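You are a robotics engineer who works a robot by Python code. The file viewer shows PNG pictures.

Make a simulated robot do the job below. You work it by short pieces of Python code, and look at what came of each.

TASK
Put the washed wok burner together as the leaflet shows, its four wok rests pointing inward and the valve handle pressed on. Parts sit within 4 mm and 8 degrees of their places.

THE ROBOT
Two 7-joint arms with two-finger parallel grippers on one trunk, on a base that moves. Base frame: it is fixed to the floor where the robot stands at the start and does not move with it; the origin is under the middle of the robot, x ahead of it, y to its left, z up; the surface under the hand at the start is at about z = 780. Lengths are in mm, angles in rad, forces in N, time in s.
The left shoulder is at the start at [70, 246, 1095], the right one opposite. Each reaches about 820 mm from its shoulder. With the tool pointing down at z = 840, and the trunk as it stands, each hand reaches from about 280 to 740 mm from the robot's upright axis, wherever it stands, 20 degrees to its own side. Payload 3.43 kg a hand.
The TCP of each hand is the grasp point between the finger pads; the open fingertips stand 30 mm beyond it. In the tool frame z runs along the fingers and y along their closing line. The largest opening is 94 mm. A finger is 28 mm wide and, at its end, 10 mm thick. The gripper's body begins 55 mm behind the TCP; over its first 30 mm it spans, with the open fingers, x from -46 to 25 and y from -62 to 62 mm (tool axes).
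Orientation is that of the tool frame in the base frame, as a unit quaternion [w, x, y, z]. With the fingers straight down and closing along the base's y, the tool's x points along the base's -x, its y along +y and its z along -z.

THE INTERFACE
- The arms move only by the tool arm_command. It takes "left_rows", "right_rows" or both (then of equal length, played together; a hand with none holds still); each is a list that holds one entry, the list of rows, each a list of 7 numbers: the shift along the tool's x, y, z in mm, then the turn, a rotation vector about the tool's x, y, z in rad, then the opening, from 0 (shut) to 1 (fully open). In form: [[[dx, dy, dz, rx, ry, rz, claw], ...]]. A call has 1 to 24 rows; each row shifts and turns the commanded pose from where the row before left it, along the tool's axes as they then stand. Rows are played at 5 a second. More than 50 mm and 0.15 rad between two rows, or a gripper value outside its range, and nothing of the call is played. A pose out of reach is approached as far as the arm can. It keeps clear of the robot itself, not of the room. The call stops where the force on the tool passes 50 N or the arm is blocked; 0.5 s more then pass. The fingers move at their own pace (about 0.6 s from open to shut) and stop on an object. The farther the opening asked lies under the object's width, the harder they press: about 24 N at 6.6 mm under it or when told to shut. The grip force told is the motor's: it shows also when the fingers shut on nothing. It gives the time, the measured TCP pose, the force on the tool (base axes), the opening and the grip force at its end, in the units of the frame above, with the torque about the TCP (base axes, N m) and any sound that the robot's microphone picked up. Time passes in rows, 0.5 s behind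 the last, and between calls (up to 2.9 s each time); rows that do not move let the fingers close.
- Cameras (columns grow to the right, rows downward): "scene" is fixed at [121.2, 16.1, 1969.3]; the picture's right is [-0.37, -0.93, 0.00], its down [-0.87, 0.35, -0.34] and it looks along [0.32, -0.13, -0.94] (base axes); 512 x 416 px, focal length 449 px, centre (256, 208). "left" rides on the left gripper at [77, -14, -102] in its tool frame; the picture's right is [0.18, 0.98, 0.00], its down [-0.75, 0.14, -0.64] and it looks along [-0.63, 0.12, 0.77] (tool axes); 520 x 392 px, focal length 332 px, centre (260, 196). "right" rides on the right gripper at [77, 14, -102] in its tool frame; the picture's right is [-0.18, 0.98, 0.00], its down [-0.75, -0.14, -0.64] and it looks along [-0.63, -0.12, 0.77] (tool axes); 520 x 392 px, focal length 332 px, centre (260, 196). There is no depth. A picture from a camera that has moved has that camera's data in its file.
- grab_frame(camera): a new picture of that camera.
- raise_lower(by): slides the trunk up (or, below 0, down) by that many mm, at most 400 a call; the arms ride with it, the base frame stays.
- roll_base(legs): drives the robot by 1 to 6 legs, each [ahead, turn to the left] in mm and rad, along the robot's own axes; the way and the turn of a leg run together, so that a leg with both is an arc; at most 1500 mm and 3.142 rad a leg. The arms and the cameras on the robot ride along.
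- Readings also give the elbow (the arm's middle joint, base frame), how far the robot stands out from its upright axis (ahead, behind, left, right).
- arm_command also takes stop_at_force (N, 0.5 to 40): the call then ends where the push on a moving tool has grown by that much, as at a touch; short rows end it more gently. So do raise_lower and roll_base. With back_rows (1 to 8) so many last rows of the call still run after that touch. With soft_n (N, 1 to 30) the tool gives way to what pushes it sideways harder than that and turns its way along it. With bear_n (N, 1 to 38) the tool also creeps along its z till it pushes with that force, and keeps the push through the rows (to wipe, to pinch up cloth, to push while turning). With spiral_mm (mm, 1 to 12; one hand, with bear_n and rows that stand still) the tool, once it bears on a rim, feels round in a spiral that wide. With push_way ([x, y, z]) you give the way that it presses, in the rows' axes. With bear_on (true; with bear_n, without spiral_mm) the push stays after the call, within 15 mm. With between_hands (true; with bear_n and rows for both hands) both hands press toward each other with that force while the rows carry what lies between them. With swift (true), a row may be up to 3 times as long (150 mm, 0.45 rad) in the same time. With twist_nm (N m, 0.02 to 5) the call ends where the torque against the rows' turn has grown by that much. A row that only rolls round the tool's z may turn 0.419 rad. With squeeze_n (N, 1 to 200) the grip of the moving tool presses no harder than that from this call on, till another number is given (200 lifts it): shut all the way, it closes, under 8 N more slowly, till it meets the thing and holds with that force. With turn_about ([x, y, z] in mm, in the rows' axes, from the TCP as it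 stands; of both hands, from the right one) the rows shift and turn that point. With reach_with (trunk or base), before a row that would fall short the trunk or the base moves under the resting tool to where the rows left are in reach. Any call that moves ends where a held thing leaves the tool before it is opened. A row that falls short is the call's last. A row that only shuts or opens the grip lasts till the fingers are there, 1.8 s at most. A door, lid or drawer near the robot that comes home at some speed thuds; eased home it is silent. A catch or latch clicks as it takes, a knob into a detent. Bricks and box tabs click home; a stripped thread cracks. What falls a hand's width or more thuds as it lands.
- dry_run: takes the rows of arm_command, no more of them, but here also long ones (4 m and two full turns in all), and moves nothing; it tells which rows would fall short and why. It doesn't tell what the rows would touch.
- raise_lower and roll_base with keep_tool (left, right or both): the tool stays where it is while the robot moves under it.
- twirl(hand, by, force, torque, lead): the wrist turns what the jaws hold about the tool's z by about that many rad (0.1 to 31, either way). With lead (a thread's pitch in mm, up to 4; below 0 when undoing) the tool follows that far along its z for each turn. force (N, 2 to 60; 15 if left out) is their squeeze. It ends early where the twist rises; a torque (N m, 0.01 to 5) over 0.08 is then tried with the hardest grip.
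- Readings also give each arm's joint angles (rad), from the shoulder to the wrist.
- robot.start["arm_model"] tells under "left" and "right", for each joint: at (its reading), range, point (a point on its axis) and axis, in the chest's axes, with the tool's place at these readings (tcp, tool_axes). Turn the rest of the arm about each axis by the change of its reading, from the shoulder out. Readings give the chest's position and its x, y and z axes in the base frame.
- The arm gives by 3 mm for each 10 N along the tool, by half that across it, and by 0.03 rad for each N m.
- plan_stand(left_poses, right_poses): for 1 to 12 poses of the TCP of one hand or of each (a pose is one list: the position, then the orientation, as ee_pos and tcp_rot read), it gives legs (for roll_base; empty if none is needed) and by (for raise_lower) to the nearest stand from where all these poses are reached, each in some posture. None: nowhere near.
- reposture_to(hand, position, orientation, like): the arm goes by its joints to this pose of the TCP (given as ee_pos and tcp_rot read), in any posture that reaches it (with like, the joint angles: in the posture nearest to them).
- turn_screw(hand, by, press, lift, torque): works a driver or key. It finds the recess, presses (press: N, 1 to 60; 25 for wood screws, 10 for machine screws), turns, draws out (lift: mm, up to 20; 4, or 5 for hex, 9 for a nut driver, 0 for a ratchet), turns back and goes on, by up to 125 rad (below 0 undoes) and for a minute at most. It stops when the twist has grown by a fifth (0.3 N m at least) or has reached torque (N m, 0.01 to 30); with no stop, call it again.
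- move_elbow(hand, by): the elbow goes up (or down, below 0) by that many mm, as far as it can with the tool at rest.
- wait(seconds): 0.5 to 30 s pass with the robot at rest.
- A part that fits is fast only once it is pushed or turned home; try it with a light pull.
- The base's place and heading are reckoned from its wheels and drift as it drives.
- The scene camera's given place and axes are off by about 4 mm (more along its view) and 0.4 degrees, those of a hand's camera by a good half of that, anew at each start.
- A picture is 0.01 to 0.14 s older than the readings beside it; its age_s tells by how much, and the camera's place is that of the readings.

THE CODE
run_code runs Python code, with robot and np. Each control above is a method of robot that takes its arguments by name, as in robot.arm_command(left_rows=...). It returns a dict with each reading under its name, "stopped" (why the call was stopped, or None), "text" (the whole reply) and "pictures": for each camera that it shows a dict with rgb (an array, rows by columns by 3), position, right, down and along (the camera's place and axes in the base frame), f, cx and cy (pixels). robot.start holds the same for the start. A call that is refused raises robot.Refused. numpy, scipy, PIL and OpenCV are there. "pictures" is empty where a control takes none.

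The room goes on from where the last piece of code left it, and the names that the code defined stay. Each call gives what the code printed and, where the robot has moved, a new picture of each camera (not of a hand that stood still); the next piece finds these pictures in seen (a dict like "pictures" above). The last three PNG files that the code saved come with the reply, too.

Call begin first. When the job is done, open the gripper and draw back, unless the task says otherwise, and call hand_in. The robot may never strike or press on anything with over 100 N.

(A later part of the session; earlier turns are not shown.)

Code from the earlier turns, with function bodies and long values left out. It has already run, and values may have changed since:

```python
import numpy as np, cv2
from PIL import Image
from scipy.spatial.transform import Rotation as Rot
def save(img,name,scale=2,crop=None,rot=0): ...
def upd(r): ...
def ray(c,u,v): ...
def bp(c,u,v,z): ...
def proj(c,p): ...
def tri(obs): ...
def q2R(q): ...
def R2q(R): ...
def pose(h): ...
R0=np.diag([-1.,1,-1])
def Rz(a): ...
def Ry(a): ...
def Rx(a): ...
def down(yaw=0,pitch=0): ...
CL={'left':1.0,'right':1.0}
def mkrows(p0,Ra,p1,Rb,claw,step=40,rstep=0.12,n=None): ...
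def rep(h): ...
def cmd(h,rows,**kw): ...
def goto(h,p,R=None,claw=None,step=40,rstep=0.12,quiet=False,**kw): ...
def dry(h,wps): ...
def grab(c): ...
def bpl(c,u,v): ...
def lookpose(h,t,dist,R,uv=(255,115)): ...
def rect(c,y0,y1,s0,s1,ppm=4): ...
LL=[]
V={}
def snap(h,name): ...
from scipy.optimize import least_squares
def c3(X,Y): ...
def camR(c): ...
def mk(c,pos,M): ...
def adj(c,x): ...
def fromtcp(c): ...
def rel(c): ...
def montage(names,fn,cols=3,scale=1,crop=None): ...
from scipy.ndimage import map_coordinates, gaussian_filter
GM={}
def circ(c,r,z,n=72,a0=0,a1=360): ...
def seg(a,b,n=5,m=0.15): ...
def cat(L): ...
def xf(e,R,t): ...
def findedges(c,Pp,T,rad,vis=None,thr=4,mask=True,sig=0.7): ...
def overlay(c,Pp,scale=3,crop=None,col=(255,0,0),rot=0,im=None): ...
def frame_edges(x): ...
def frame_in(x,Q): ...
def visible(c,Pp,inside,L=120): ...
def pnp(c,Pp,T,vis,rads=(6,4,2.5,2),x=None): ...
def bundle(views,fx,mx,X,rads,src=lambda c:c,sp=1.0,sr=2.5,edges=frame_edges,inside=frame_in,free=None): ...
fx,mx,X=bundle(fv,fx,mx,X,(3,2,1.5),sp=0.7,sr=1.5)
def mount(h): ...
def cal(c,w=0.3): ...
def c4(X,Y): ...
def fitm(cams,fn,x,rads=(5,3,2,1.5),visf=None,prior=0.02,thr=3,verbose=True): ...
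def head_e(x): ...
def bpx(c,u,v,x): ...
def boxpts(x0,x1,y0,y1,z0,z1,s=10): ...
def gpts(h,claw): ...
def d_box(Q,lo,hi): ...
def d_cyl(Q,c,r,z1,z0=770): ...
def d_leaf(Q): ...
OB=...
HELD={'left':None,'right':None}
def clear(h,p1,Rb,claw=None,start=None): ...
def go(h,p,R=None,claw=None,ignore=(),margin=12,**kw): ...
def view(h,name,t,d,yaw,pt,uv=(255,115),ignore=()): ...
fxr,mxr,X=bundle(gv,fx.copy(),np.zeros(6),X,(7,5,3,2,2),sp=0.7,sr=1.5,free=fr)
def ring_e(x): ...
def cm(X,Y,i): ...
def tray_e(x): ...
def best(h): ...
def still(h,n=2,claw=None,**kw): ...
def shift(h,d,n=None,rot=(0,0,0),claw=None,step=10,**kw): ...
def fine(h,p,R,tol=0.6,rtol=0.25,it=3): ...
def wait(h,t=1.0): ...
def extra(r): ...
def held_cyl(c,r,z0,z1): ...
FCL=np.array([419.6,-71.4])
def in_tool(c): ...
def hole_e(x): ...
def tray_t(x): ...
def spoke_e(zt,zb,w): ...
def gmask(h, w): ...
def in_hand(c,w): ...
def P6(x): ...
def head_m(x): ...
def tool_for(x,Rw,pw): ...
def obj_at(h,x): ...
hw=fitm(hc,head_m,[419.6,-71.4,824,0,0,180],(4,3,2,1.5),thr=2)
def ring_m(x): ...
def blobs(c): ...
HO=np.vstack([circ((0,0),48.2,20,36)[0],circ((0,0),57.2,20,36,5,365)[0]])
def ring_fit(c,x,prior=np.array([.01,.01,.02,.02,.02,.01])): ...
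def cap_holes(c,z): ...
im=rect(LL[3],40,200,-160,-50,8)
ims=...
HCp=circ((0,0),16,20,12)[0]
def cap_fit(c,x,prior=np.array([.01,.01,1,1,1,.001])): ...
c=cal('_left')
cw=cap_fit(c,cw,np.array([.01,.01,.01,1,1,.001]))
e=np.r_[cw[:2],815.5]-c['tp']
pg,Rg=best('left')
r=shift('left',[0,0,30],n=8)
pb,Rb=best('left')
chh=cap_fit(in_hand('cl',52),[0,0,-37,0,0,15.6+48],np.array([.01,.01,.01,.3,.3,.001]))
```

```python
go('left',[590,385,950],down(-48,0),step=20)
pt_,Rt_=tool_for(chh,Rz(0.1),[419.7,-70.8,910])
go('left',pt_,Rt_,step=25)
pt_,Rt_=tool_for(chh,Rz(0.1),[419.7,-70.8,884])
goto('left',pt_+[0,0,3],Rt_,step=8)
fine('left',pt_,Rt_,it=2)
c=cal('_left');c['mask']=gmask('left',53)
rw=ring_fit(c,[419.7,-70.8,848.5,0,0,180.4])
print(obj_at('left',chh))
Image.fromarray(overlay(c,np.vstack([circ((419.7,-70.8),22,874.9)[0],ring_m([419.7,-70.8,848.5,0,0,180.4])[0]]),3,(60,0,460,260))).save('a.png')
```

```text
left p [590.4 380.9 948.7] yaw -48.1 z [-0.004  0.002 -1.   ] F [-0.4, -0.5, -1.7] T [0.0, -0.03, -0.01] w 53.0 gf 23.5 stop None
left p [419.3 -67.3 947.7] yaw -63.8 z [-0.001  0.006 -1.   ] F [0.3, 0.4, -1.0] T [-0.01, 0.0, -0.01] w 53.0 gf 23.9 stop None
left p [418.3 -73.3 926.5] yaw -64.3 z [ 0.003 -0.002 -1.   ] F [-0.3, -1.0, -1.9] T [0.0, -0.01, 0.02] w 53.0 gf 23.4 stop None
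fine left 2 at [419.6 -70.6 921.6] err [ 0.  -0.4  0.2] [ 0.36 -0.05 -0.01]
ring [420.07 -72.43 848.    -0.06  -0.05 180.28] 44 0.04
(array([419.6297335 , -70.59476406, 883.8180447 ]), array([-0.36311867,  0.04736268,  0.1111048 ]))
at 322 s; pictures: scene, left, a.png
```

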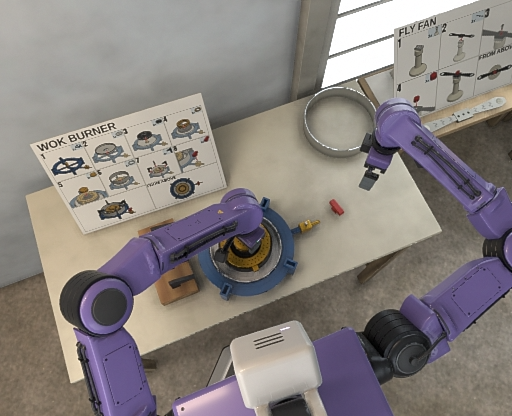

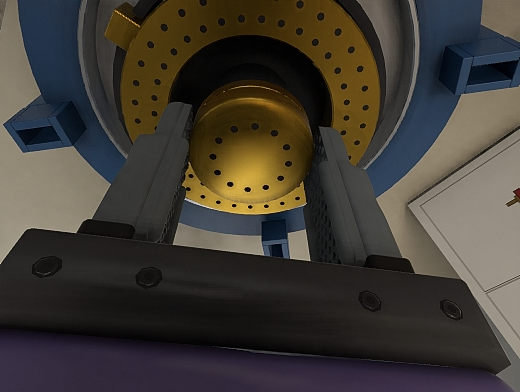

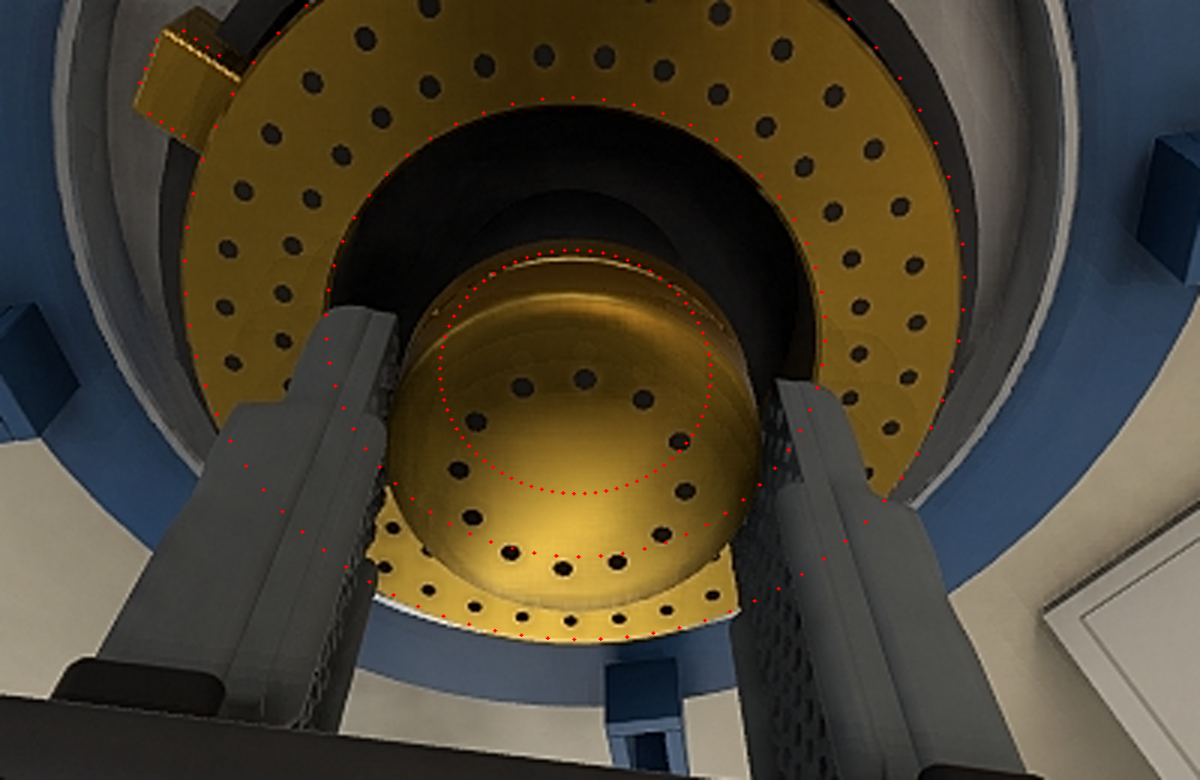

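```python
def frame_outer(x):
    cx,cy,yaw,ri,ro,zr,zb,s0,s1,sw,zs,l0,l1,lw,pw,zp=x
    L=[circ((0,0),ro,zr,120),circ((0,0),ro,zb,120)]
    for k in range(4):
        E=[]
        for a,b,w in ((s0,s1,sw),(l0,l1,lw)):
            E+=[seg((a,w,zs),(b,w,zs),8),seg((a,-w,zs),(b,-w,zs),8),seg((a,w,zs),(a,-w,zs),4,.3),seg((b,w,zs),(b,-w,zs),4,.3)]
        for sg in (1,-1): E+=[seg((s1,sg*sw,zs),(s1,sg*sw,790),6),seg((s0,sg*sw,zs),(s0,sg*sw,zr),3,.3)]
        L.append(xf(cat(E),Rz(90*k),0))
    return xf(cat(L),Rz(yaw),np.array([cx,cy,0]))
EXTRA=[lambda Q:(np.hypot(Q[...,0]-419.6,Q[...,1]+71.4)<70)&(Q[...,2]<868)]
def occ_all(Q):
    o=frame_in(fx,Q)
    for f in EXTRA: o=o|f(Q)
    return o
def framecal(c,verbose=True):
    Pp,T=frame_outer(fx if c['h']=='left' else fxr);vis=visible(c,Pp,occ_all);x=np.zeros(6)
    for rad in (5,3,2,1.5):
        cc=adj(c,x);idx,uv,n=findedges(cc,Pp,T,rad,vis);c['sm']=cc['sm']
        s=least_squares(lambda y:np.r_[((proj(adj(c,y),Pp[idx])-uv)*n).sum(1),y[:3]*.6,y[3:]*.4],x,loss='cauchy',f_scale=max(.5,rad*.2));x=s.x
    d=adj(c,x);m=mount(c['h']);d['tR']=camR(d)@camR(m).T;d['tp']=d['position']-d['tR']@m['position']
    if verbose: print('framecal',x.round(1),len(idx),np.median(abs(s.fun)).round(2),'dTCP',(d['tp']-c['tp']).round(2))
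    return d
hcs=[framecal(cal(k)) for k in ('w0','w1')]
hw=fitm(hcs,head_m,hw,(3,2,1.5),thr=2)
cf=framecal(c);rw=ring_fit(cf,rw)
Ro,to=P6(chh);print('cap',cf['tp']+cf['tR']@R0@to)
```

```text
framecal [-0.1 -0.   0.7 -0.3 -0.4 -0.8] 169 0.11 dTCP [-0.33 -0.37 -0.53]
framecal [-0.3 -0.2  0.5  0.  -0.7  0.9] 172 0.12 dTCP [ 0.24 -0.36 -0.52]
fit [419.35 -71.06 823.74   0.09   0.15 180.42] n 449 med 0.16
framecal [ 0.6  0.3 -0.7  1.7  0.9 -1.1] 172 0.12 dTCP [0.31 0.76 0.61]
ring [420.31 -71.56 848.6    0.02   0.01 180.36] 44 0.04
cap [419.90080997 -69.7150464  884.40836831]
at 322 s; pictures: none, as the robot has not moved
```

```python
def objf(h,x,w,verbose=False):
    snap(h,'_'+h);c=cal('_'+h);c['mask']=gmask(h,w);cf=framecal(c,verbose);RH=cf['tR']@R0;Ro,to=P6(x)
    po=cf['tp']+RH@to;eo=Rot.from_matrix(RH@Ro).as_euler('xyz',degrees=True);print('obj',po.round(2),eo.round(2));return po,RH@Ro,cf
r=shift('left',[-0.5,-1.3,-5],n=3,stop_at_force=4);extra(r)
po,Ro_,cf=objf('left',chh,53)
e=np.array([419.4,-71.1])-po[:2]
if np.linalg.norm(e)>0.4: shift('left',[e[0],e[1],0],n=2);po,Ro_,cf=objf('left',chh,53)
r=shift('left',[0,0,-17],n=17,stop_at_force=4);extra(r)
po,Ro_,cf=objf('left',chh,53);wait('left')
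```

```text
obj [419.4  -70.62 877.84] [-0.22  0.13  0.15]
obj [419.87 -72.28 878.28] [-0.22  0.11  0.16]
  >> stopped in row 16 (left hand): the force on the tool changed by as much as was asked; the commanded pose now lies on the row's line, as far along as the tool got
obj [419.91 -71.5  867.09] [-0.27  0.05  0.17]
left meanF [0.16, 0.43, 0.36] T [-0.02, -0.03, 0.0] w 53.0 gf 23.7
at 329 s; pictures: scene, left
```

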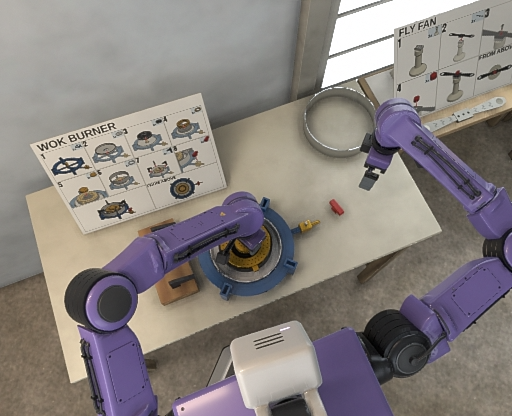

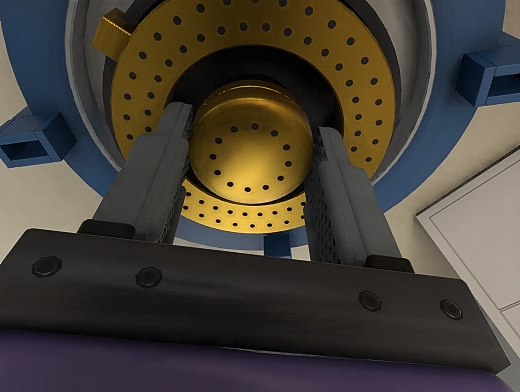

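```python
r=cmd('left',[[0,0,0,0,0,0,w/94] for w in (48,52,55,58,63)]);extra(r);HELD['left']=None
r=shift('left',[0,0,55],n=8,stop_at_force=4);extra(r)
OB['frame']=lambda Q:d_cyl(Q,(420,-71),143,889)
still('left',1,1.0)
c=view('left','y0',[419.6,-71.4,870],280,-30,12,(255,120));cf=framecal(c)
cap_fit(cf,[419.6,-71.2,867,0,0,0],np.array([.01,.01,.01,.05,.05,.001]));ring_fit(cf,rw)
save(c['rgb'],'a.png',4,(120,0,400,240))
go('left',[430,300,1000],down(0,0))
scs=[]
for i,(yaw,pt,d) in enumerate([(30,0,350),(-10,15,340),(60,10,320)]):
    c=view('right','z%d'%i,[671,-470,815],d,yaw,pt,(265,120))
    if c: scs.append(c)
montage([c['rgb'] for c in scs],'b.png',2,2.5,(100,0,440,260))
```

```text
left p [ 345.9  -38.1 1007. ] yaw -29.7 z [ 0.178 -0.105 -0.978] F [-0.1, -0.4, -0.2] T [-0.04, -0.04, 0.01] w 94.1 gf 0.1 stop None
framecal [ 0.5  0.2 -0.5 -0.1  0.2 -0. ] 176 0.11 dTCP [-0.07  0.62  0.52]
cap [419.59 -71.31 866.79   0.08  -0.02   0.25] 12 0.03
ring [421.09 -71.58 848.05   0.04  -0.04 180.38] 72 0.05
left p [ 431.4  299.  1001.3] yaw -0.1 z [ 0.002  0.002 -1.   ] F [0.7, 0.5, 0.1] T [0.02, 0.02, 0.01] w 94.1 gf 0.1 stop None
right p [ 592.  -504.5 1025.5] yaw 30.0 z [-0.001  0.002 -1.   ] F [-0.7, -0.1, 0.0] T [0.01, 0.0, 0.01] w 94.1 gf 0.0 stop None
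right p [ 550.  -439.7  987.6] yaw -9.7 z [ 0.259 -0.046 -0.965] F [-0.6, -0.3, 0.5] T [0.01, 0.02, 0.01] w 94.1 gf 0.0 stop None
z2 too close {'side': -33}
at 341 s; pictures: scene, right, left, a.png, b.png
```

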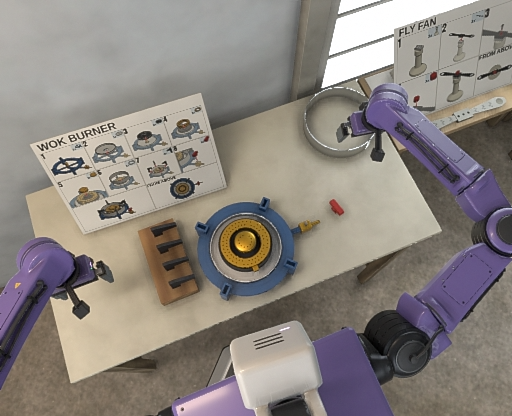

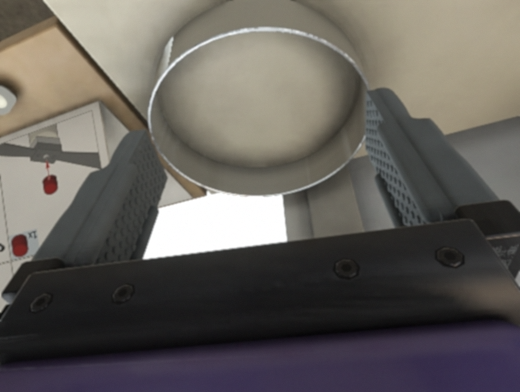

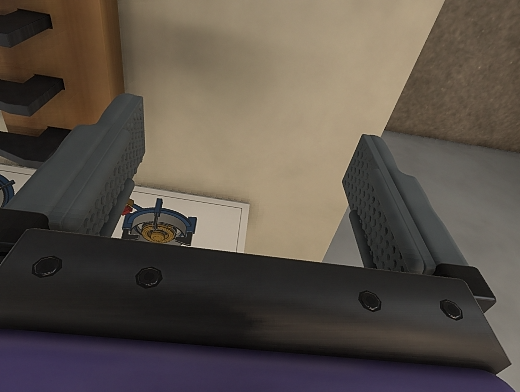

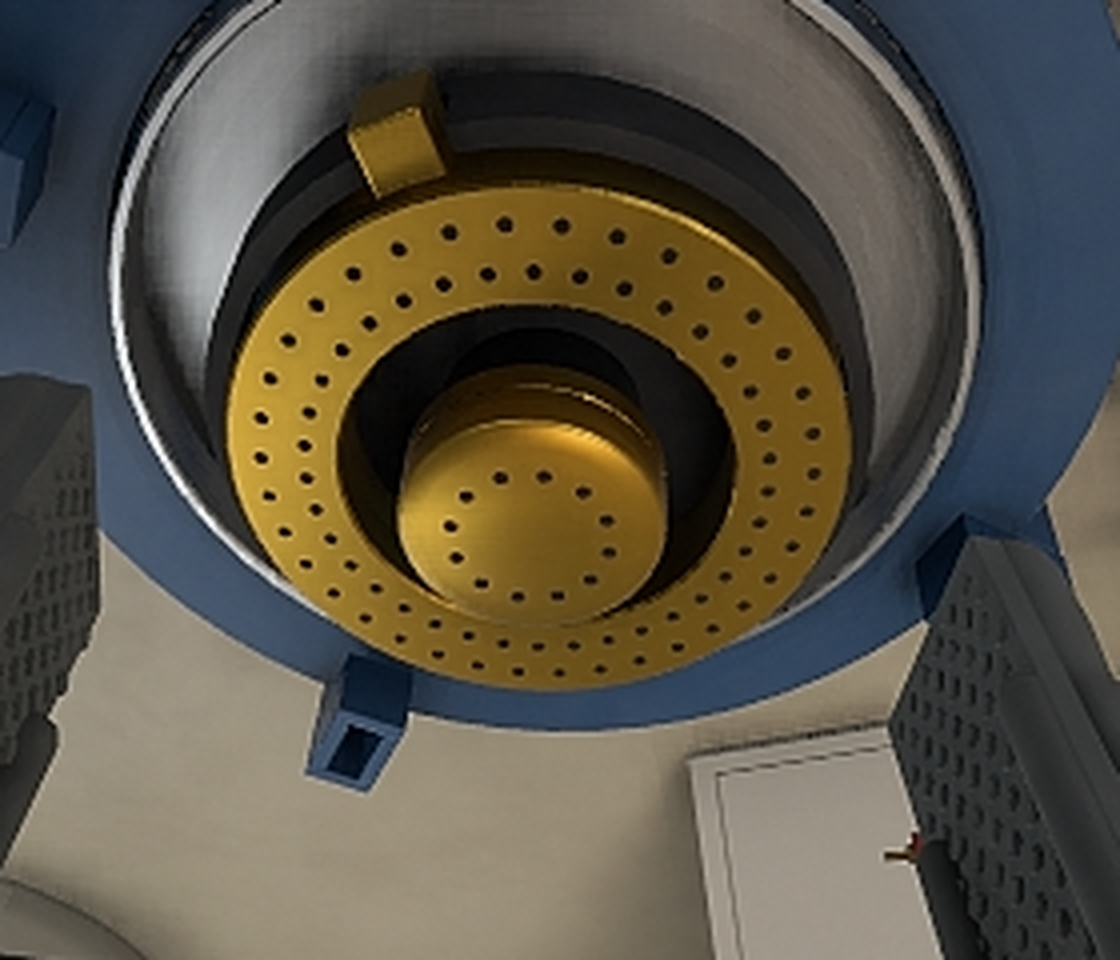

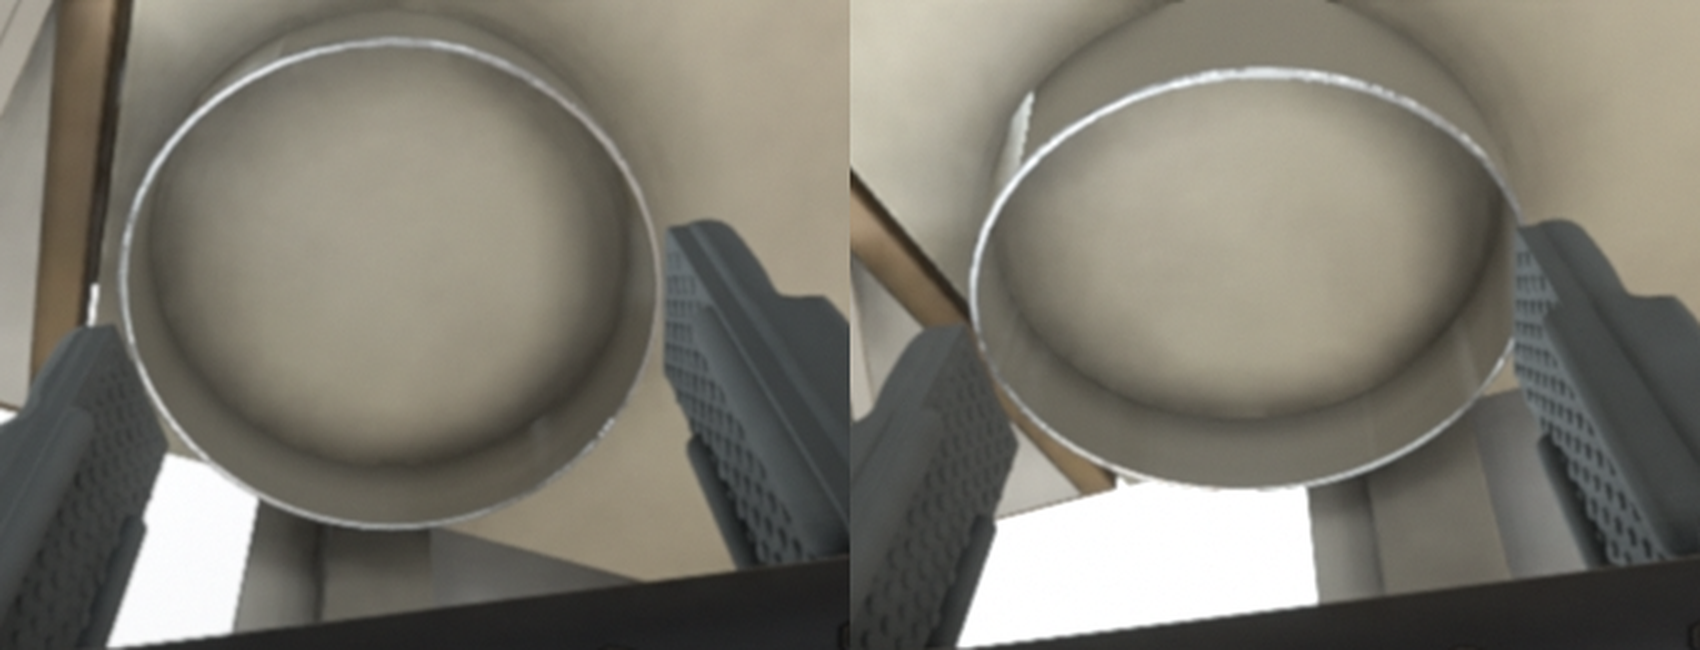

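```python
def findridge(c,Pp,T,rad,vis=None,thr=3,wpx=2.5):
    if 'sm' not in c: c['sm']=np.stack([gaussian_filter(np.sqrt(c['rgb'][...,i].astype(float))*16,.7) for i in range(3)])
    uv=proj(c,Pp);t=proj(c,Pp+T*0.5)-uv;t/=np.linalg.norm(t,axis=1,keepdims=True)+1e-9;n=np.stack([-t[:,1],t[:,0]],1)
    H,W=c['rgb'].shape[:2];ok=(uv[:,0]>6)&(uv[:,0]<W-6)&(uv[:,1]>6)&(uv[:,1]<H-6)
    M=c.get('mask',GM.get(c['h']))
    if M is not None: ok&=M[np.clip(uv[:,1].astype(int),0,H-1),np.clip(uv[:,0].astype(int),0,W-1)]==0
    k=int(wpx*4*1.3);s=np.arange(-rad-k/4,rad+k/4+.01,.25);G=0
    for dt in (-1.5,0,1.5):
        q=uv[:,None,:]+s[None,:,None]*n[:,None,:]+dt*t[:,None,:]-0.5
        G=G+map_coordinates(c['sm'][2],[q[...,1],q[...,0]],order=1,mode='nearest')/3
    g=np.minimum(G[:,k:-k]-G[:,:-2*k],G[:,k:-k]-G[:,2*k:])*.5+(2*G[:,k:-k]-G[:,:-2*k]-G[:,2*k:])*.25;ss=s[k:-k]
    j=g.argmax(1);ok&=(j>0)&(j<len(ss)-1)&(g.max(1)>thr);idx=np.where(ok)[0]
    return idx,(uv+ss[j][:,None]*n)[idx],n[idx]
def fitr(cams,fn,x,rads=(10,6,3,2),prior=0.02,wpx=2.5):
    x=np.array(x,float);x0=x.copy()
    for rad in rads:
        Pp,T=fn(x);obs=[findridge(c,Pp,T,rad,wpx=wpx) for c in cams]
        def res(y):
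            Q,_=fn(y);return np.concatenate([((proj(c,Q[i])-uv)*n).sum(1) for c,(i,uv,n) in zip(cams,obs)]+[(y-x0)*prior])
        s=least_squares(res,x,loss='cauchy',f_scale=max(0.5,rad*0.2));x=s.x
    print('fitr',x.round(2),len(s.fun),np.median(abs(s.fun)).round(2));return x
scs=[cal('z0'),cal('z1'),cal('s11')]
sx=fitr(scs,lambda x:circ(x[:2],x[2],x[3],120),[673,-474,106,828])
montage([overlay(c,np.vstack([circ(sx[:2],sx[2],sx[3])[0],circ(sx[:2],sx[2],780)[0]]),3,(130,0,400,230)) for c in scs[:2]],'a.png',2)
```

```text
fitr [ 680.18 -475.65  106.53  827.46] 305 0.42
at 341 s; pictures: a.png
```

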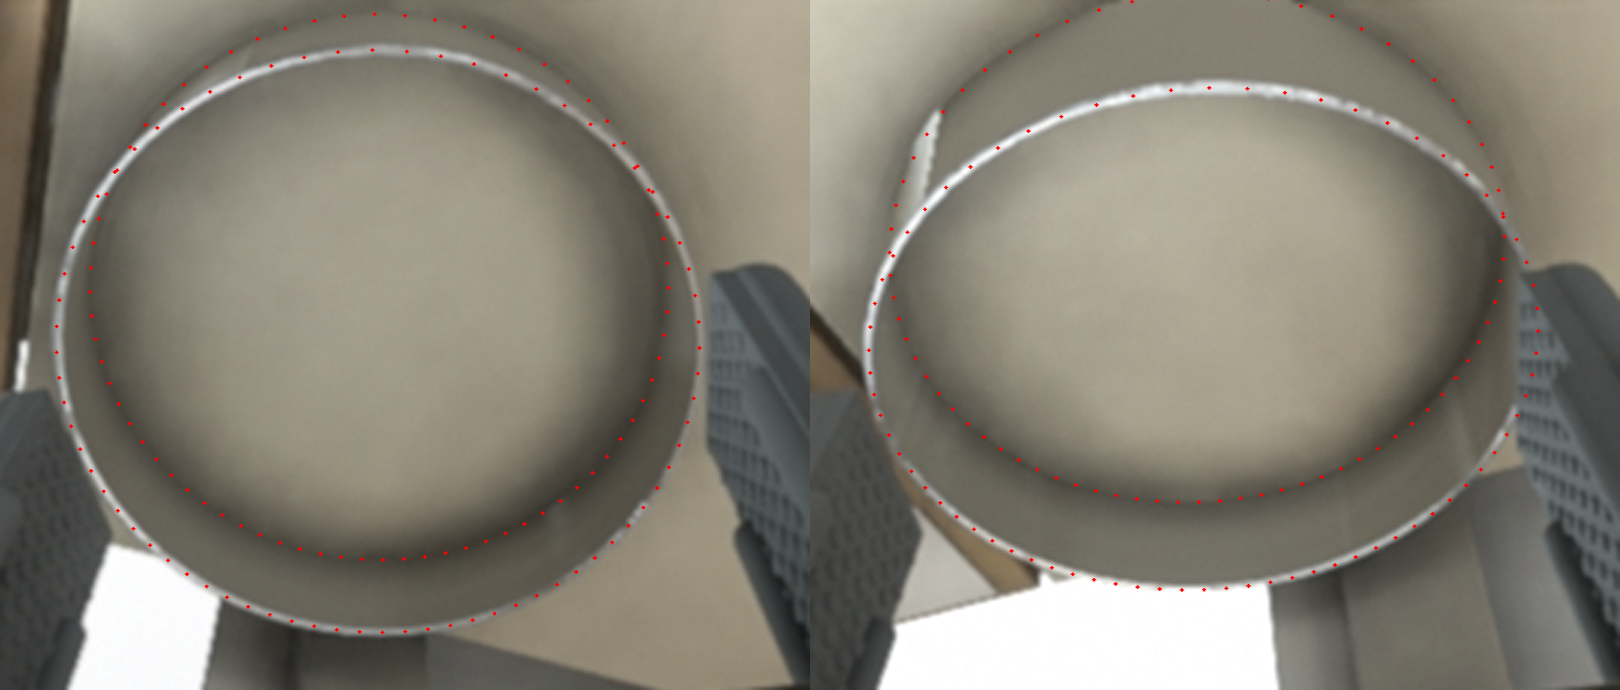

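```python
OB['shield']=lambda Q:d_cyl(Q,sx[:2],109,829)
ph=np.radians(160);g=np.r_[sx[:2]+106.1*np.array([np.cos(ph),np.sin(ph)]),0];Rg=down(70,0)
go('right',g+[0,0,930],Rg,claw=0.25)
go('right',g+[0,0,873],Rg,margin=8)
fine('right',g+[0,0,868],Rg,it=2)
c=cal('_right');c['mask']=gmask('right',24)
sx2=fitr([c],lambda x:circ(x[:2],x[2],x[3],240),sx,(12,6,4),prior=np.array([.02,.02,5,5]),wpx=6)
Image.fromarray(overlay(c,circ(sx[:2],sx[2],sx[3],240)[0],3,(0,0,420,280))).save('a.png')
```

```text
right p [ 581.9 -439.3  930. ] yaw 69.8 z [-0.004  0.002 -1.   ] F [-0.2, 0.2, -0.6] T [0.0, 0.03, -0.01] w 24.0 gf 0.1 stop None
right p [ 582.  -439.4  872.9] yaw 70.2 z [ 0.004  0.001 -1.   ] F [-0.7, 0.9, 0.7] T [0.01, -0.02, -0.03] w 24.0 gf 0.0 stop None
fine right 2 at [ 578.9 -438.4  867.4] err [ 1.5 -1.   0.6] [-0.12 -0.25 -0.14]
fitr [ 678.44 -476.24  106.5   827.44] 51 0.23
at 346 s; pictures: scene, right, a.png
```

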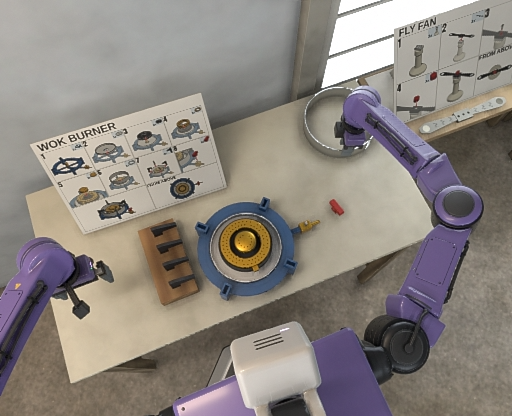

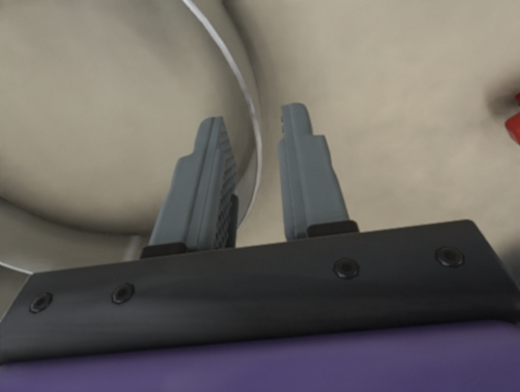

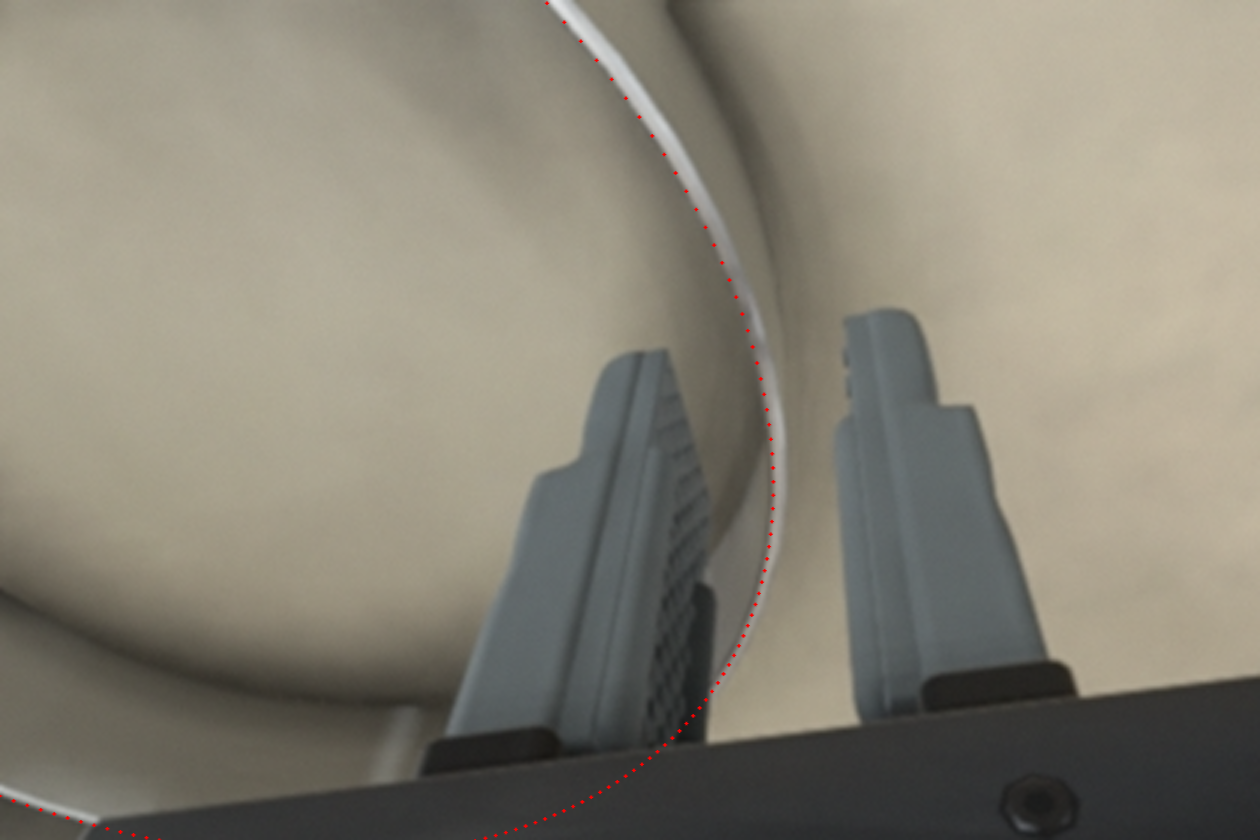

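```python
g=np.r_[sx2[:2]+106.1*np.array([np.cos(ph),np.sin(ph)]),833]
r=shift('right',g-c['tp'],n=8,stop_at_force=4);extra(r);print(best('right')[0],g)
r=cmd('right',[[0,0,0,0,0,0,w/94] for w in (16,10,6,3,0,0)]);extra(r);wait('right')
pg,Rg=best('right');V['sg']=V['_right'];print(pg)
r=shift('right',[0,0,25],n=8);extra(r);wait('right',1.5)
pb,Rb=best('right');V['sl']=V['_right'];print(pb)
def shield_m(x): return xf(circ((0,0),106.5,47.5,240),*P6(x))
sh0=fitr([in_hand('sg',3)],shield_m,[0,-106.1,-53,0,0,0],(14,8,4),prior=np.array([.02,.02,1,5,5,5]),wpx=8)
sh=fitr([in_hand('sl',3)],shield_m,sh0,(14,8,4),prior=np.array([.02,.02,1,5,5,5]),wpx=8)
montage([overlay(in_hand(k,3),shield_m(x_)[0],2,(0,0,400,280)) for k,x_ in (('sg',sh0),('sl',sh))],'a.png',2)
```

```text
[ 580.70130137 -439.67762007  832.84373096] [ 578.74103449 -439.94996235  833.        ]
right meanF [-0.44, -0.33, 0.35] T [-0.03, -0.13, -0.13] w 2.7 gf 24.0
[ 580.68796603 -440.72081778  832.98757409]
right meanF [0.0, -0.13, -2.91] T [0.11, 0.31, 0.0] w 2.7 gf 23.8
[ 579.84151817 -440.74745439  858.34361023]
fitr [   2.83 -103.91  -53.03   -0.     -0.     -0.  ] 19 0.42
fitr [   3.68 -103.67  -53.04   -0.     -0.      0.  ] 20 0.31
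at 354 s; pictures: scene, right, a.png
```

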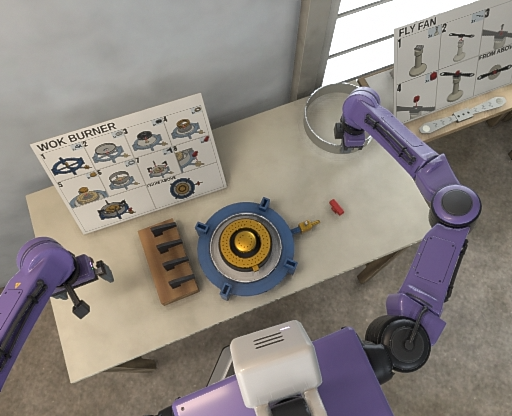

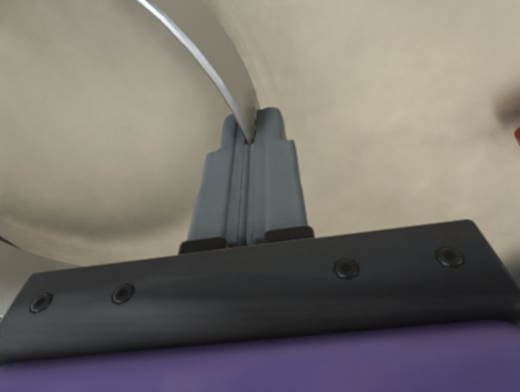

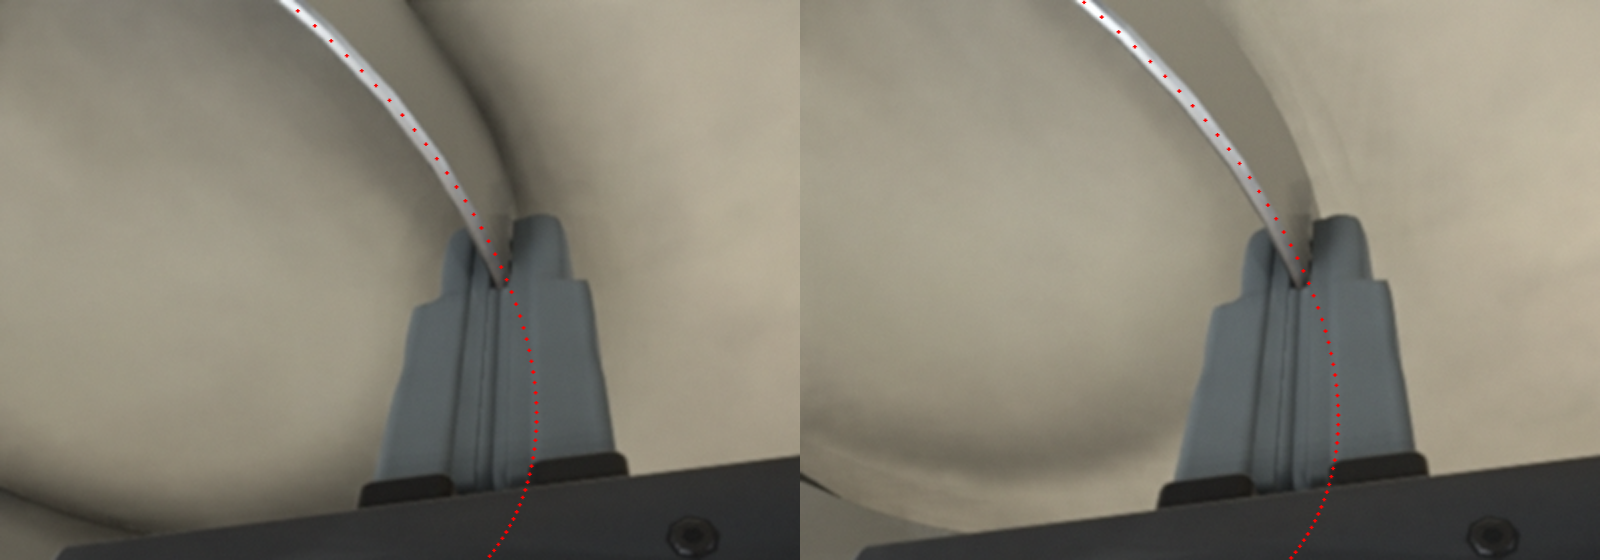

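```python
del OB['shield']
HELD['right']=held_cyl((0,-106),109,5,55)
sh=np.array([0,-106.1,-53,0,0,0.])
p,_=pose('right')
goto('right',[p[0]-10,p[1]+5,965],down(70,0),step=12)
pt_,Rt_=tool_for(sh,Rz(180),[419.0,-71.4,912]);print(pt_)
r=dry('right',[(pt_,Rt_),(pt_-[0,0,85],Rt_)]);assert 'every row' in r['text']
print(clear('right',pt_,Rt_))
go('right',pt_,Rt_,step=15,rstep=0.08)
pt_,Rt_=tool_for(sh,Rz(180),[419.0,-71.4,862])
goto('right',pt_+[0,0,12],Rt_,step=8,stop_at_force=4)
fine('right',pt_,Rt_,it=2)
for yaw,pt,d in [(-90,20,400),(-90,10,380),(-60,20,400)]:
    R=down(yaw,pt);p=lookpose('left',[419.6,-71.4,880],d,R,(255,125));print(p.round(),clear('left',p,R))
```

```text
right p [ 567.7 -437.   964.2] yaw 69.8 z [ 0.004  0.008 -1.   ] F [0.9, 0.6, -2.6] T [0.1, 0.31, 0.01] w 2.7 gf 24.0 stop None
[ 419.  -177.5  965. ]
every row is in reach
{'leaflet': 56, 'table': 128, 'frame': 21, 'valve': 74, 'rests': 56, 'wall': 64, 'side': 58, 'handle': 109, 'other': 166}
right p [ 423.1 -178.   963.7] yaw 179.8 z [ 0.002 -0.006 -1.   ] F [-0.4, 0.5, -2.7] T [-0.32, -0.01, -0.01] w 2.7 gf 24.2 stop None
right p [ 418.  -176.8  927.6] yaw -179.8 z [ 0.    -0.008 -1.   ] F [-0.1, 0.0, -3.1] T [-0.31, 0.02, -0.02] w 2.7 gf 24.2 stop None
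fine right 2 at [ 419.7 -177.7  914.7] err [-0.7  0.2  0.3] [-0.18  0.04  0.2 ]
[ 401.  116. 1082.] {'leaflet': 247, 'table': 191, 'frame': 154, 'valve': 368, 'rests': 133, 'wall': 343, 'side': 731, 'handle': 490, 'other': 172}
[ 403.   66. 1096.] {'leaflet': 249, 'table': 191, 'frame': 146, 'valve': 339, 'rests': 131, 'wall': 339, 'side': 667, 'handle': 457, 'other': 113}
[ 310.   82. 1082.] {'leaflet': 249, 'table': 191, 'frame': 145, 'valve': 346, 'rests': 130, 'wall': 352, 'side': 667, 'handle': 470, 'other': 163}
at 366 s; pictures: scene, right
```

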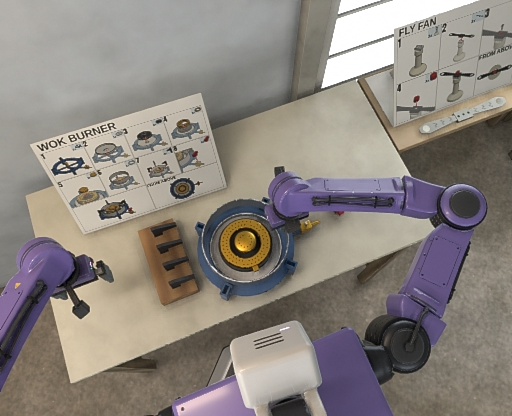

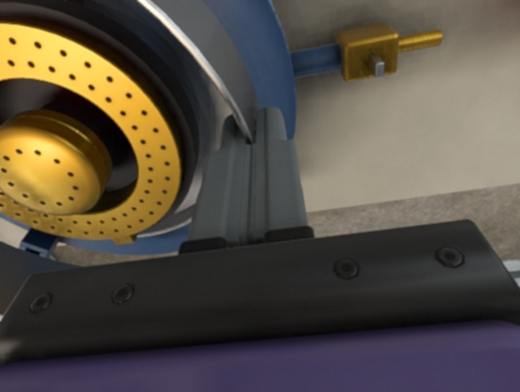

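```python
cs=[]
for i,(yaw,pt,d) in enumerate([(-90,10,380),(-50,22,400)]):
    c=view('left','q%d'%i,[419.6,-71.4,880],d,yaw,pt,(255,120))
    if c: cs.append(c)
def ringcal(c,rw_):
    # refine camera pose from the burner ring's holes (fixed in the frame)
    B=blobs(c);Ro,to=P6(rw_);Q=HO@Ro.T+to;x=np.zeros(6)
    for th in (3,1.5):
        uv=proj(adj(c,x),Q);D_=np.linalg.norm(B[:,None]-uv[None],axis=2);j=D_.argmin(1);k=D_.min(1)<th
        s=least_squares(lambda y:np.r_[(proj(adj(c,y),Q[j[k]])-B[k]).ravel(),y[:3]*.4,y[3:]*.25],x,loss='soft_l1',f_scale=.3);x=s.x
    print('ringcal',x.round(1),k.sum());return adj(c,x)
rwL=ring_fit(framecal(cal('y0')),rw)
cs=[ringcal(c,rwL) for c in cs]
sw_=fitr(cs,shield_m,[419.6,-71.4,860.5,0,0,0],(8,5,3,2),prior=np.array([.02,.02,.05,.05,.05,5]))
montage([overlay(c,np.vstack([shield_m(sw_)[0][::3],xf(circ((0,0),108,0),*P6(sw_))[0]]),3,(110,0,410,250)) for c in cs],'a.png',2)
```

```text
left p [ 404.8   57.9 1099.2] yaw -90.1 z [-0.003 -0.175 -0.985] F [-0.2, -0.5, 0.8] T [0.01, 0.02, 0.0] w 94.1 gf 0.0 stop None
left p [ 281.9   62.7 1079.9] yaw -49.8 z [ 0.248 -0.29  -0.924] F [-0.4, 0.2, -0.4] T [0.0, 0.01, -0.01] w 94.1 gf 0.0 stop None
framecal [ 0.5  0.2 -0.5 -0.1  0.2 -0. ] 176 0.11 dTCP [-0.07  0.62  0.52]
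ring [421.09 -71.58 848.05   0.04  -0.04 180.38] 72 0.05
ringcal [-0.2 -0.4 -0.4  0.8 -0.6  0.4] 72
ringcal [ 0.7 -1.  -0.5  0.4  0.6  0.6] 72
fitr [418.62 -70.7  860.75  -0.76  -0.29  -0.  ] 428 0.35
at 371 s; pictures: scene, left, a.png
```

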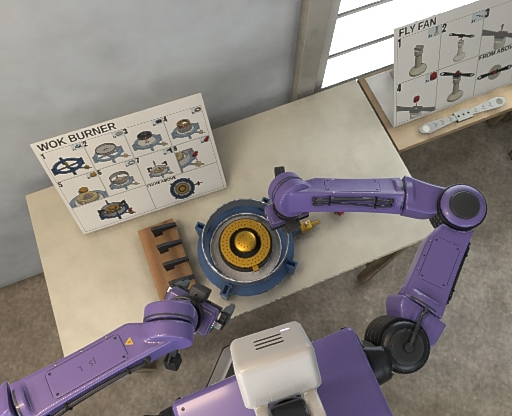

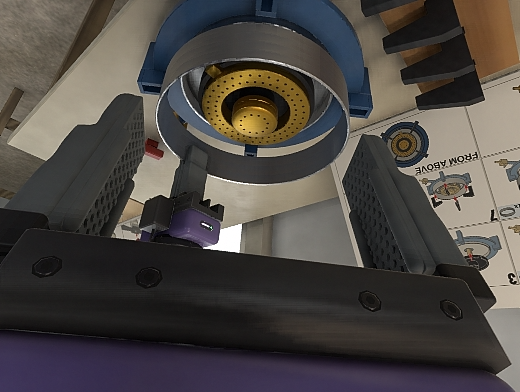

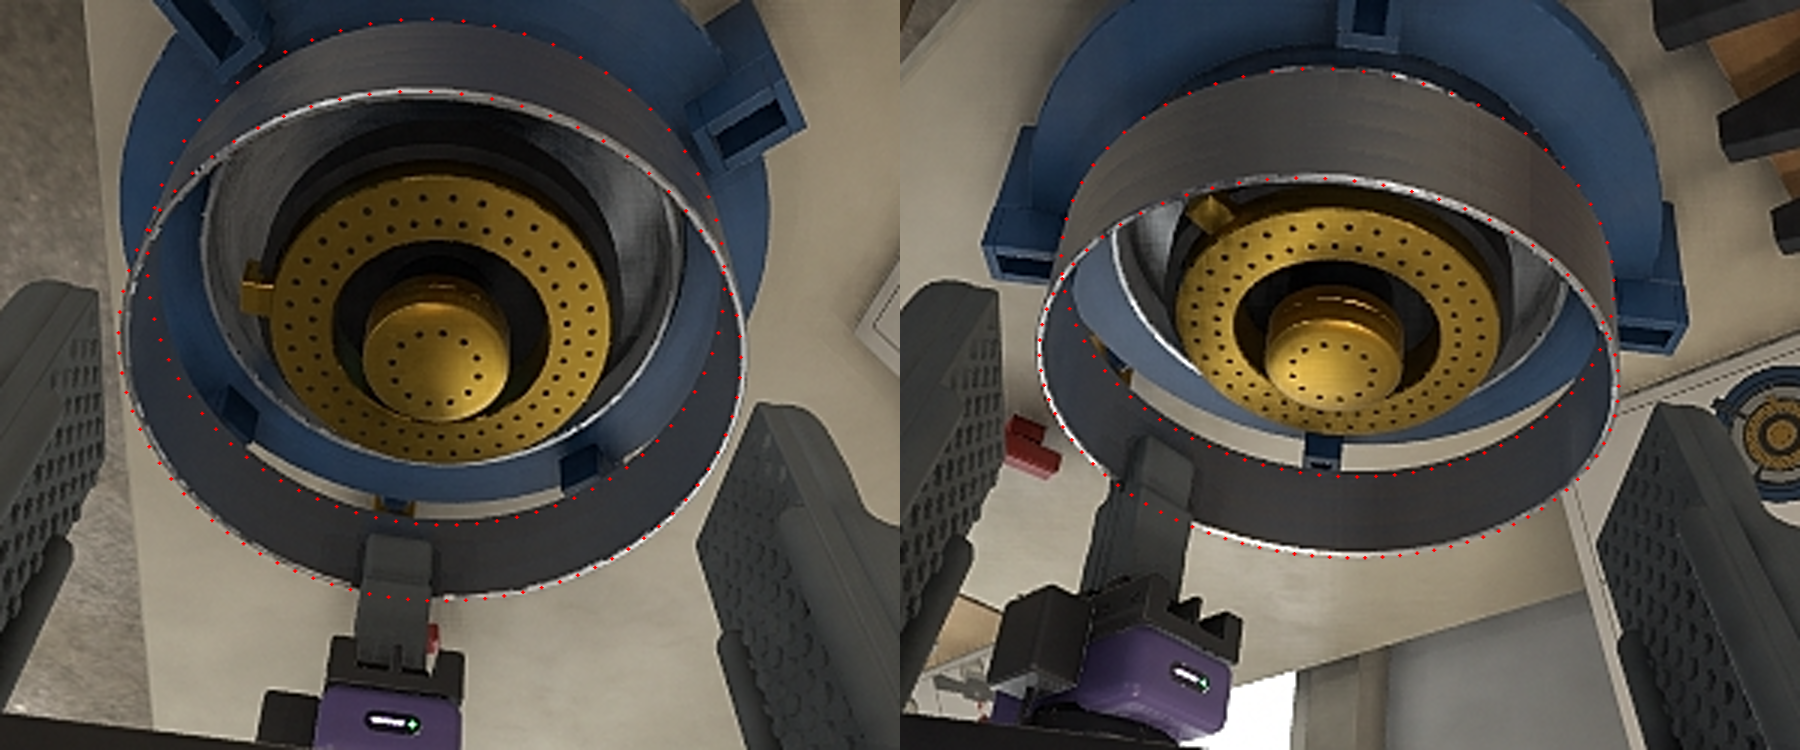

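```python
r=shift('right',[1.0,-1.2,-7],n=4,rot=(0.6,0,0),stop_at_force=3);extra(r)
snap('left','q2');c=ringcal(cal('q2'),rwL)
sw2=fitr([c],shield_m,sw_+[1,-.7,-6,.6,0,0],(6,4,3,2),prior=np.array([.05,.05,.1,.3,.3,5]))
print(best('right')[0])
r=shift('right',[0,0,-32],n=24,stop_at_force=3);extra(r)
print(best('right')[0]);wait('right')
snap('left','q3');c=ringcal(cal('q3'),rwL)
z=best('right')[0][2]-54
sw3=fitr([c],shield_m,[419.6,-71.4,z,0,0,0],(6,4,3,2),prior=np.array([.05,.05,.1,.3,.3,5]))
Image.fromarray(overlay(c,shield_m(sw3)[0][::3],4,(110,0,410,250))).save('a.png')
```

```text
ringcal [ 0.2 -1.2 -1.   0.3 -0.   0.8] 72
fitr [419.94 -70.82 854.32   0.18  -0.35  -0.  ] 231 0.25
[ 419.88019389 -180.10515154  908.02373419]
  >> stopped in row 21 (right hand): the force on the tool changed by as much as was asked; the commanded pose now lies on the row's line, as far along as the tool got
[ 420.17106188 -179.51243275  882.70399446]
right meanF [-0.02, -0.12, -2.62] T [-0.31, -0.01, -0.03] w 2.7 gf 24.2
ringcal [ 0.2 -1.2 -0.7  0.5 -0.   0.7] 72
fitr [419.56 -70.96 830.13   0.27  -0.47   0.  ] 232 0.25
at 378 s; pictures: scene, right, a.png
```

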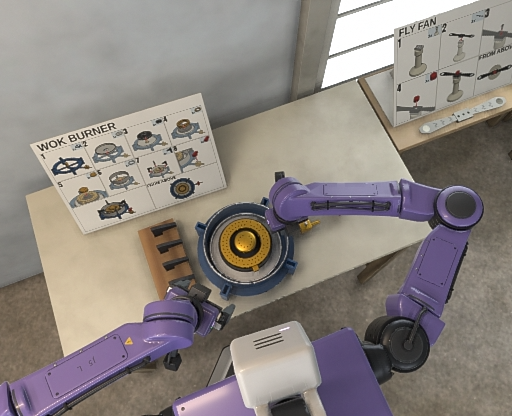

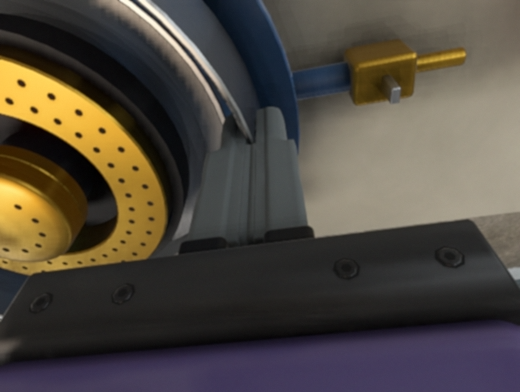

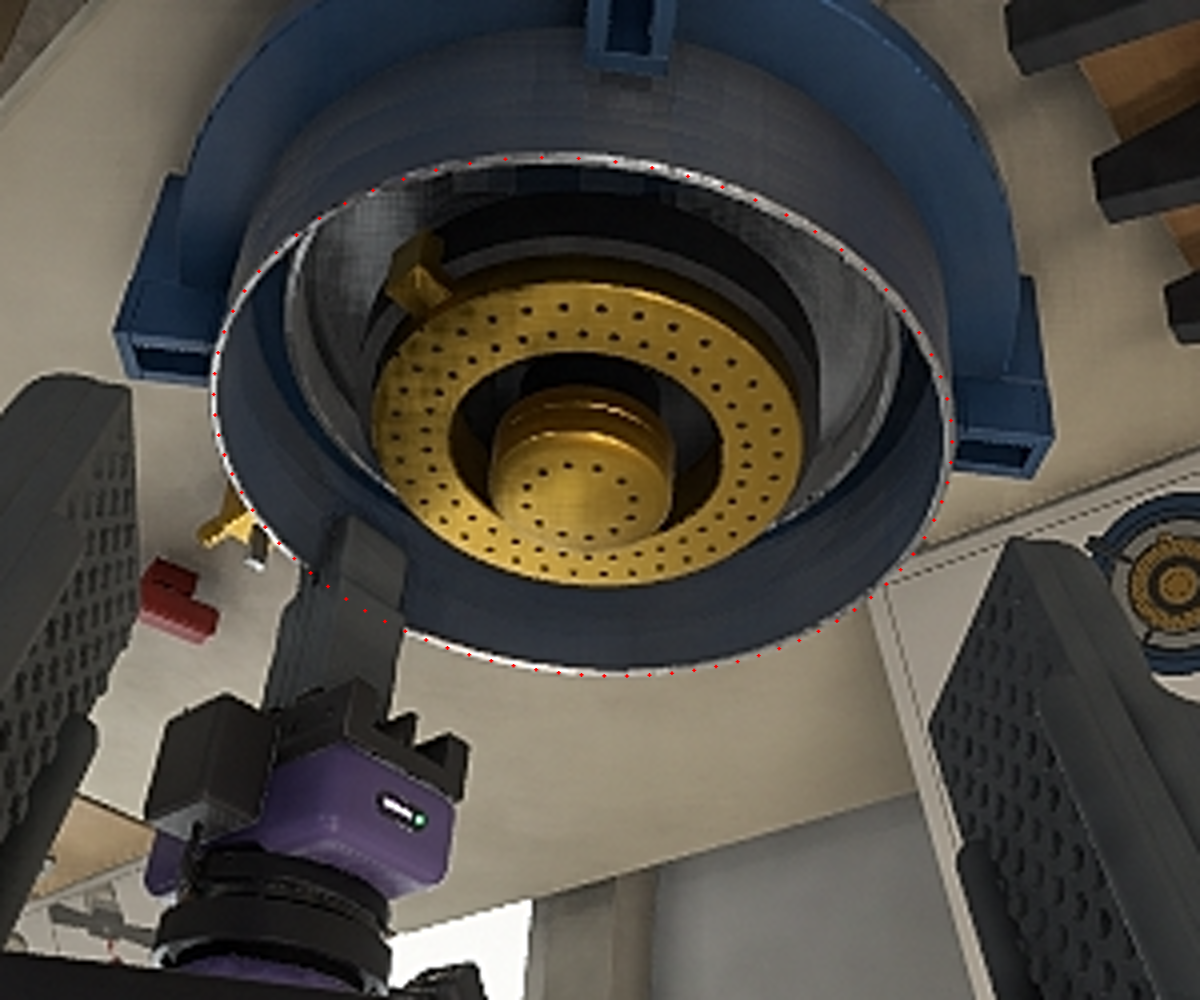

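```python
r=shift('right',[0,0,-0.8],n=1);extra(r)
r=cmd('right',[[0,0,0,0,0,0,w/94] for w in (1,3,5,8,12,16,20)]);extra(r);HELD['right']=None;wait('right',.5)
r=shift('right',[0,0,60],n=10,stop_at_force=4);extra(r)
go('right',[450,-440,1010],down(90,0),claw=1.0)
snap('left','q4');c=ringcal(cal('q4'),rwL)
sw3=fitr([c],shield_m,[419.6,-71.4,828,0,0,0],(6,4,3,2),prior=np.array([.05,.05,.1,.3,.3,5]))
rc=[]
for i,(yaw,pt,d) in enumerate([(-90,-10,290)]):
    c=view('left','r3',[468,112,845],d,yaw,pt);rc.append(c)
SOCK={n:45.1+90*k for k,n in enumerate('ADCB')}
YAWP={'A':-134.9,'D':-44.9,'C':45.1,'B':-224.9}
for n in 'ADCB':
    a=np.radians(SOCK[n]);s_=np.r_[FCL+122*np.array([np.cos(a),np.sin(a)]),0]
    mid=(YAWP[n]-90)/2
    print(n,s_.round());dry('left',[(np.array([430,50,1000.]),down(mid,0)),(s_+[0,0,1000],down(YAWP[n],0)),(s_+[0,0,915],down(YAWP[n],0))])
```

```text
right meanF [0.27, -0.14, 0.0] T [0.01, -0.01, 0.02] w 20.2 gf 0.0
right p [ 451.1 -439.  1010.9] yaw 90.0 z [ 0.    -0.003 -1.   ] F [-0.6, -0.1, 0.3] T [-0.03, -0.02, -0.05] w 94.1 gf 0.0 stop None
ringcal [-0.1 -1.1 -0.4  0.6 -0.1  0.5] 72
fitr [419.24 -70.23 830.17   0.11  -0.1    0.  ] 243 0.24
left p [ 459.8  131.3 1011.9] yaw -90.1 z [ 0.     0.175 -0.985] F [-0.2, -0.3, -0.5] T [-0.03, 0.02, 0.05] w 94.1 gf 0.0 stop None
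A [506.  15.   0.]
every row is in reach
D [333.  15.   0.]
every row is in reach
C [ 333. -158.    0.]
every row is in reach
B [ 506. -158.    0.]
every row is in reach
at 389 s; pictures: scene, right, left
```

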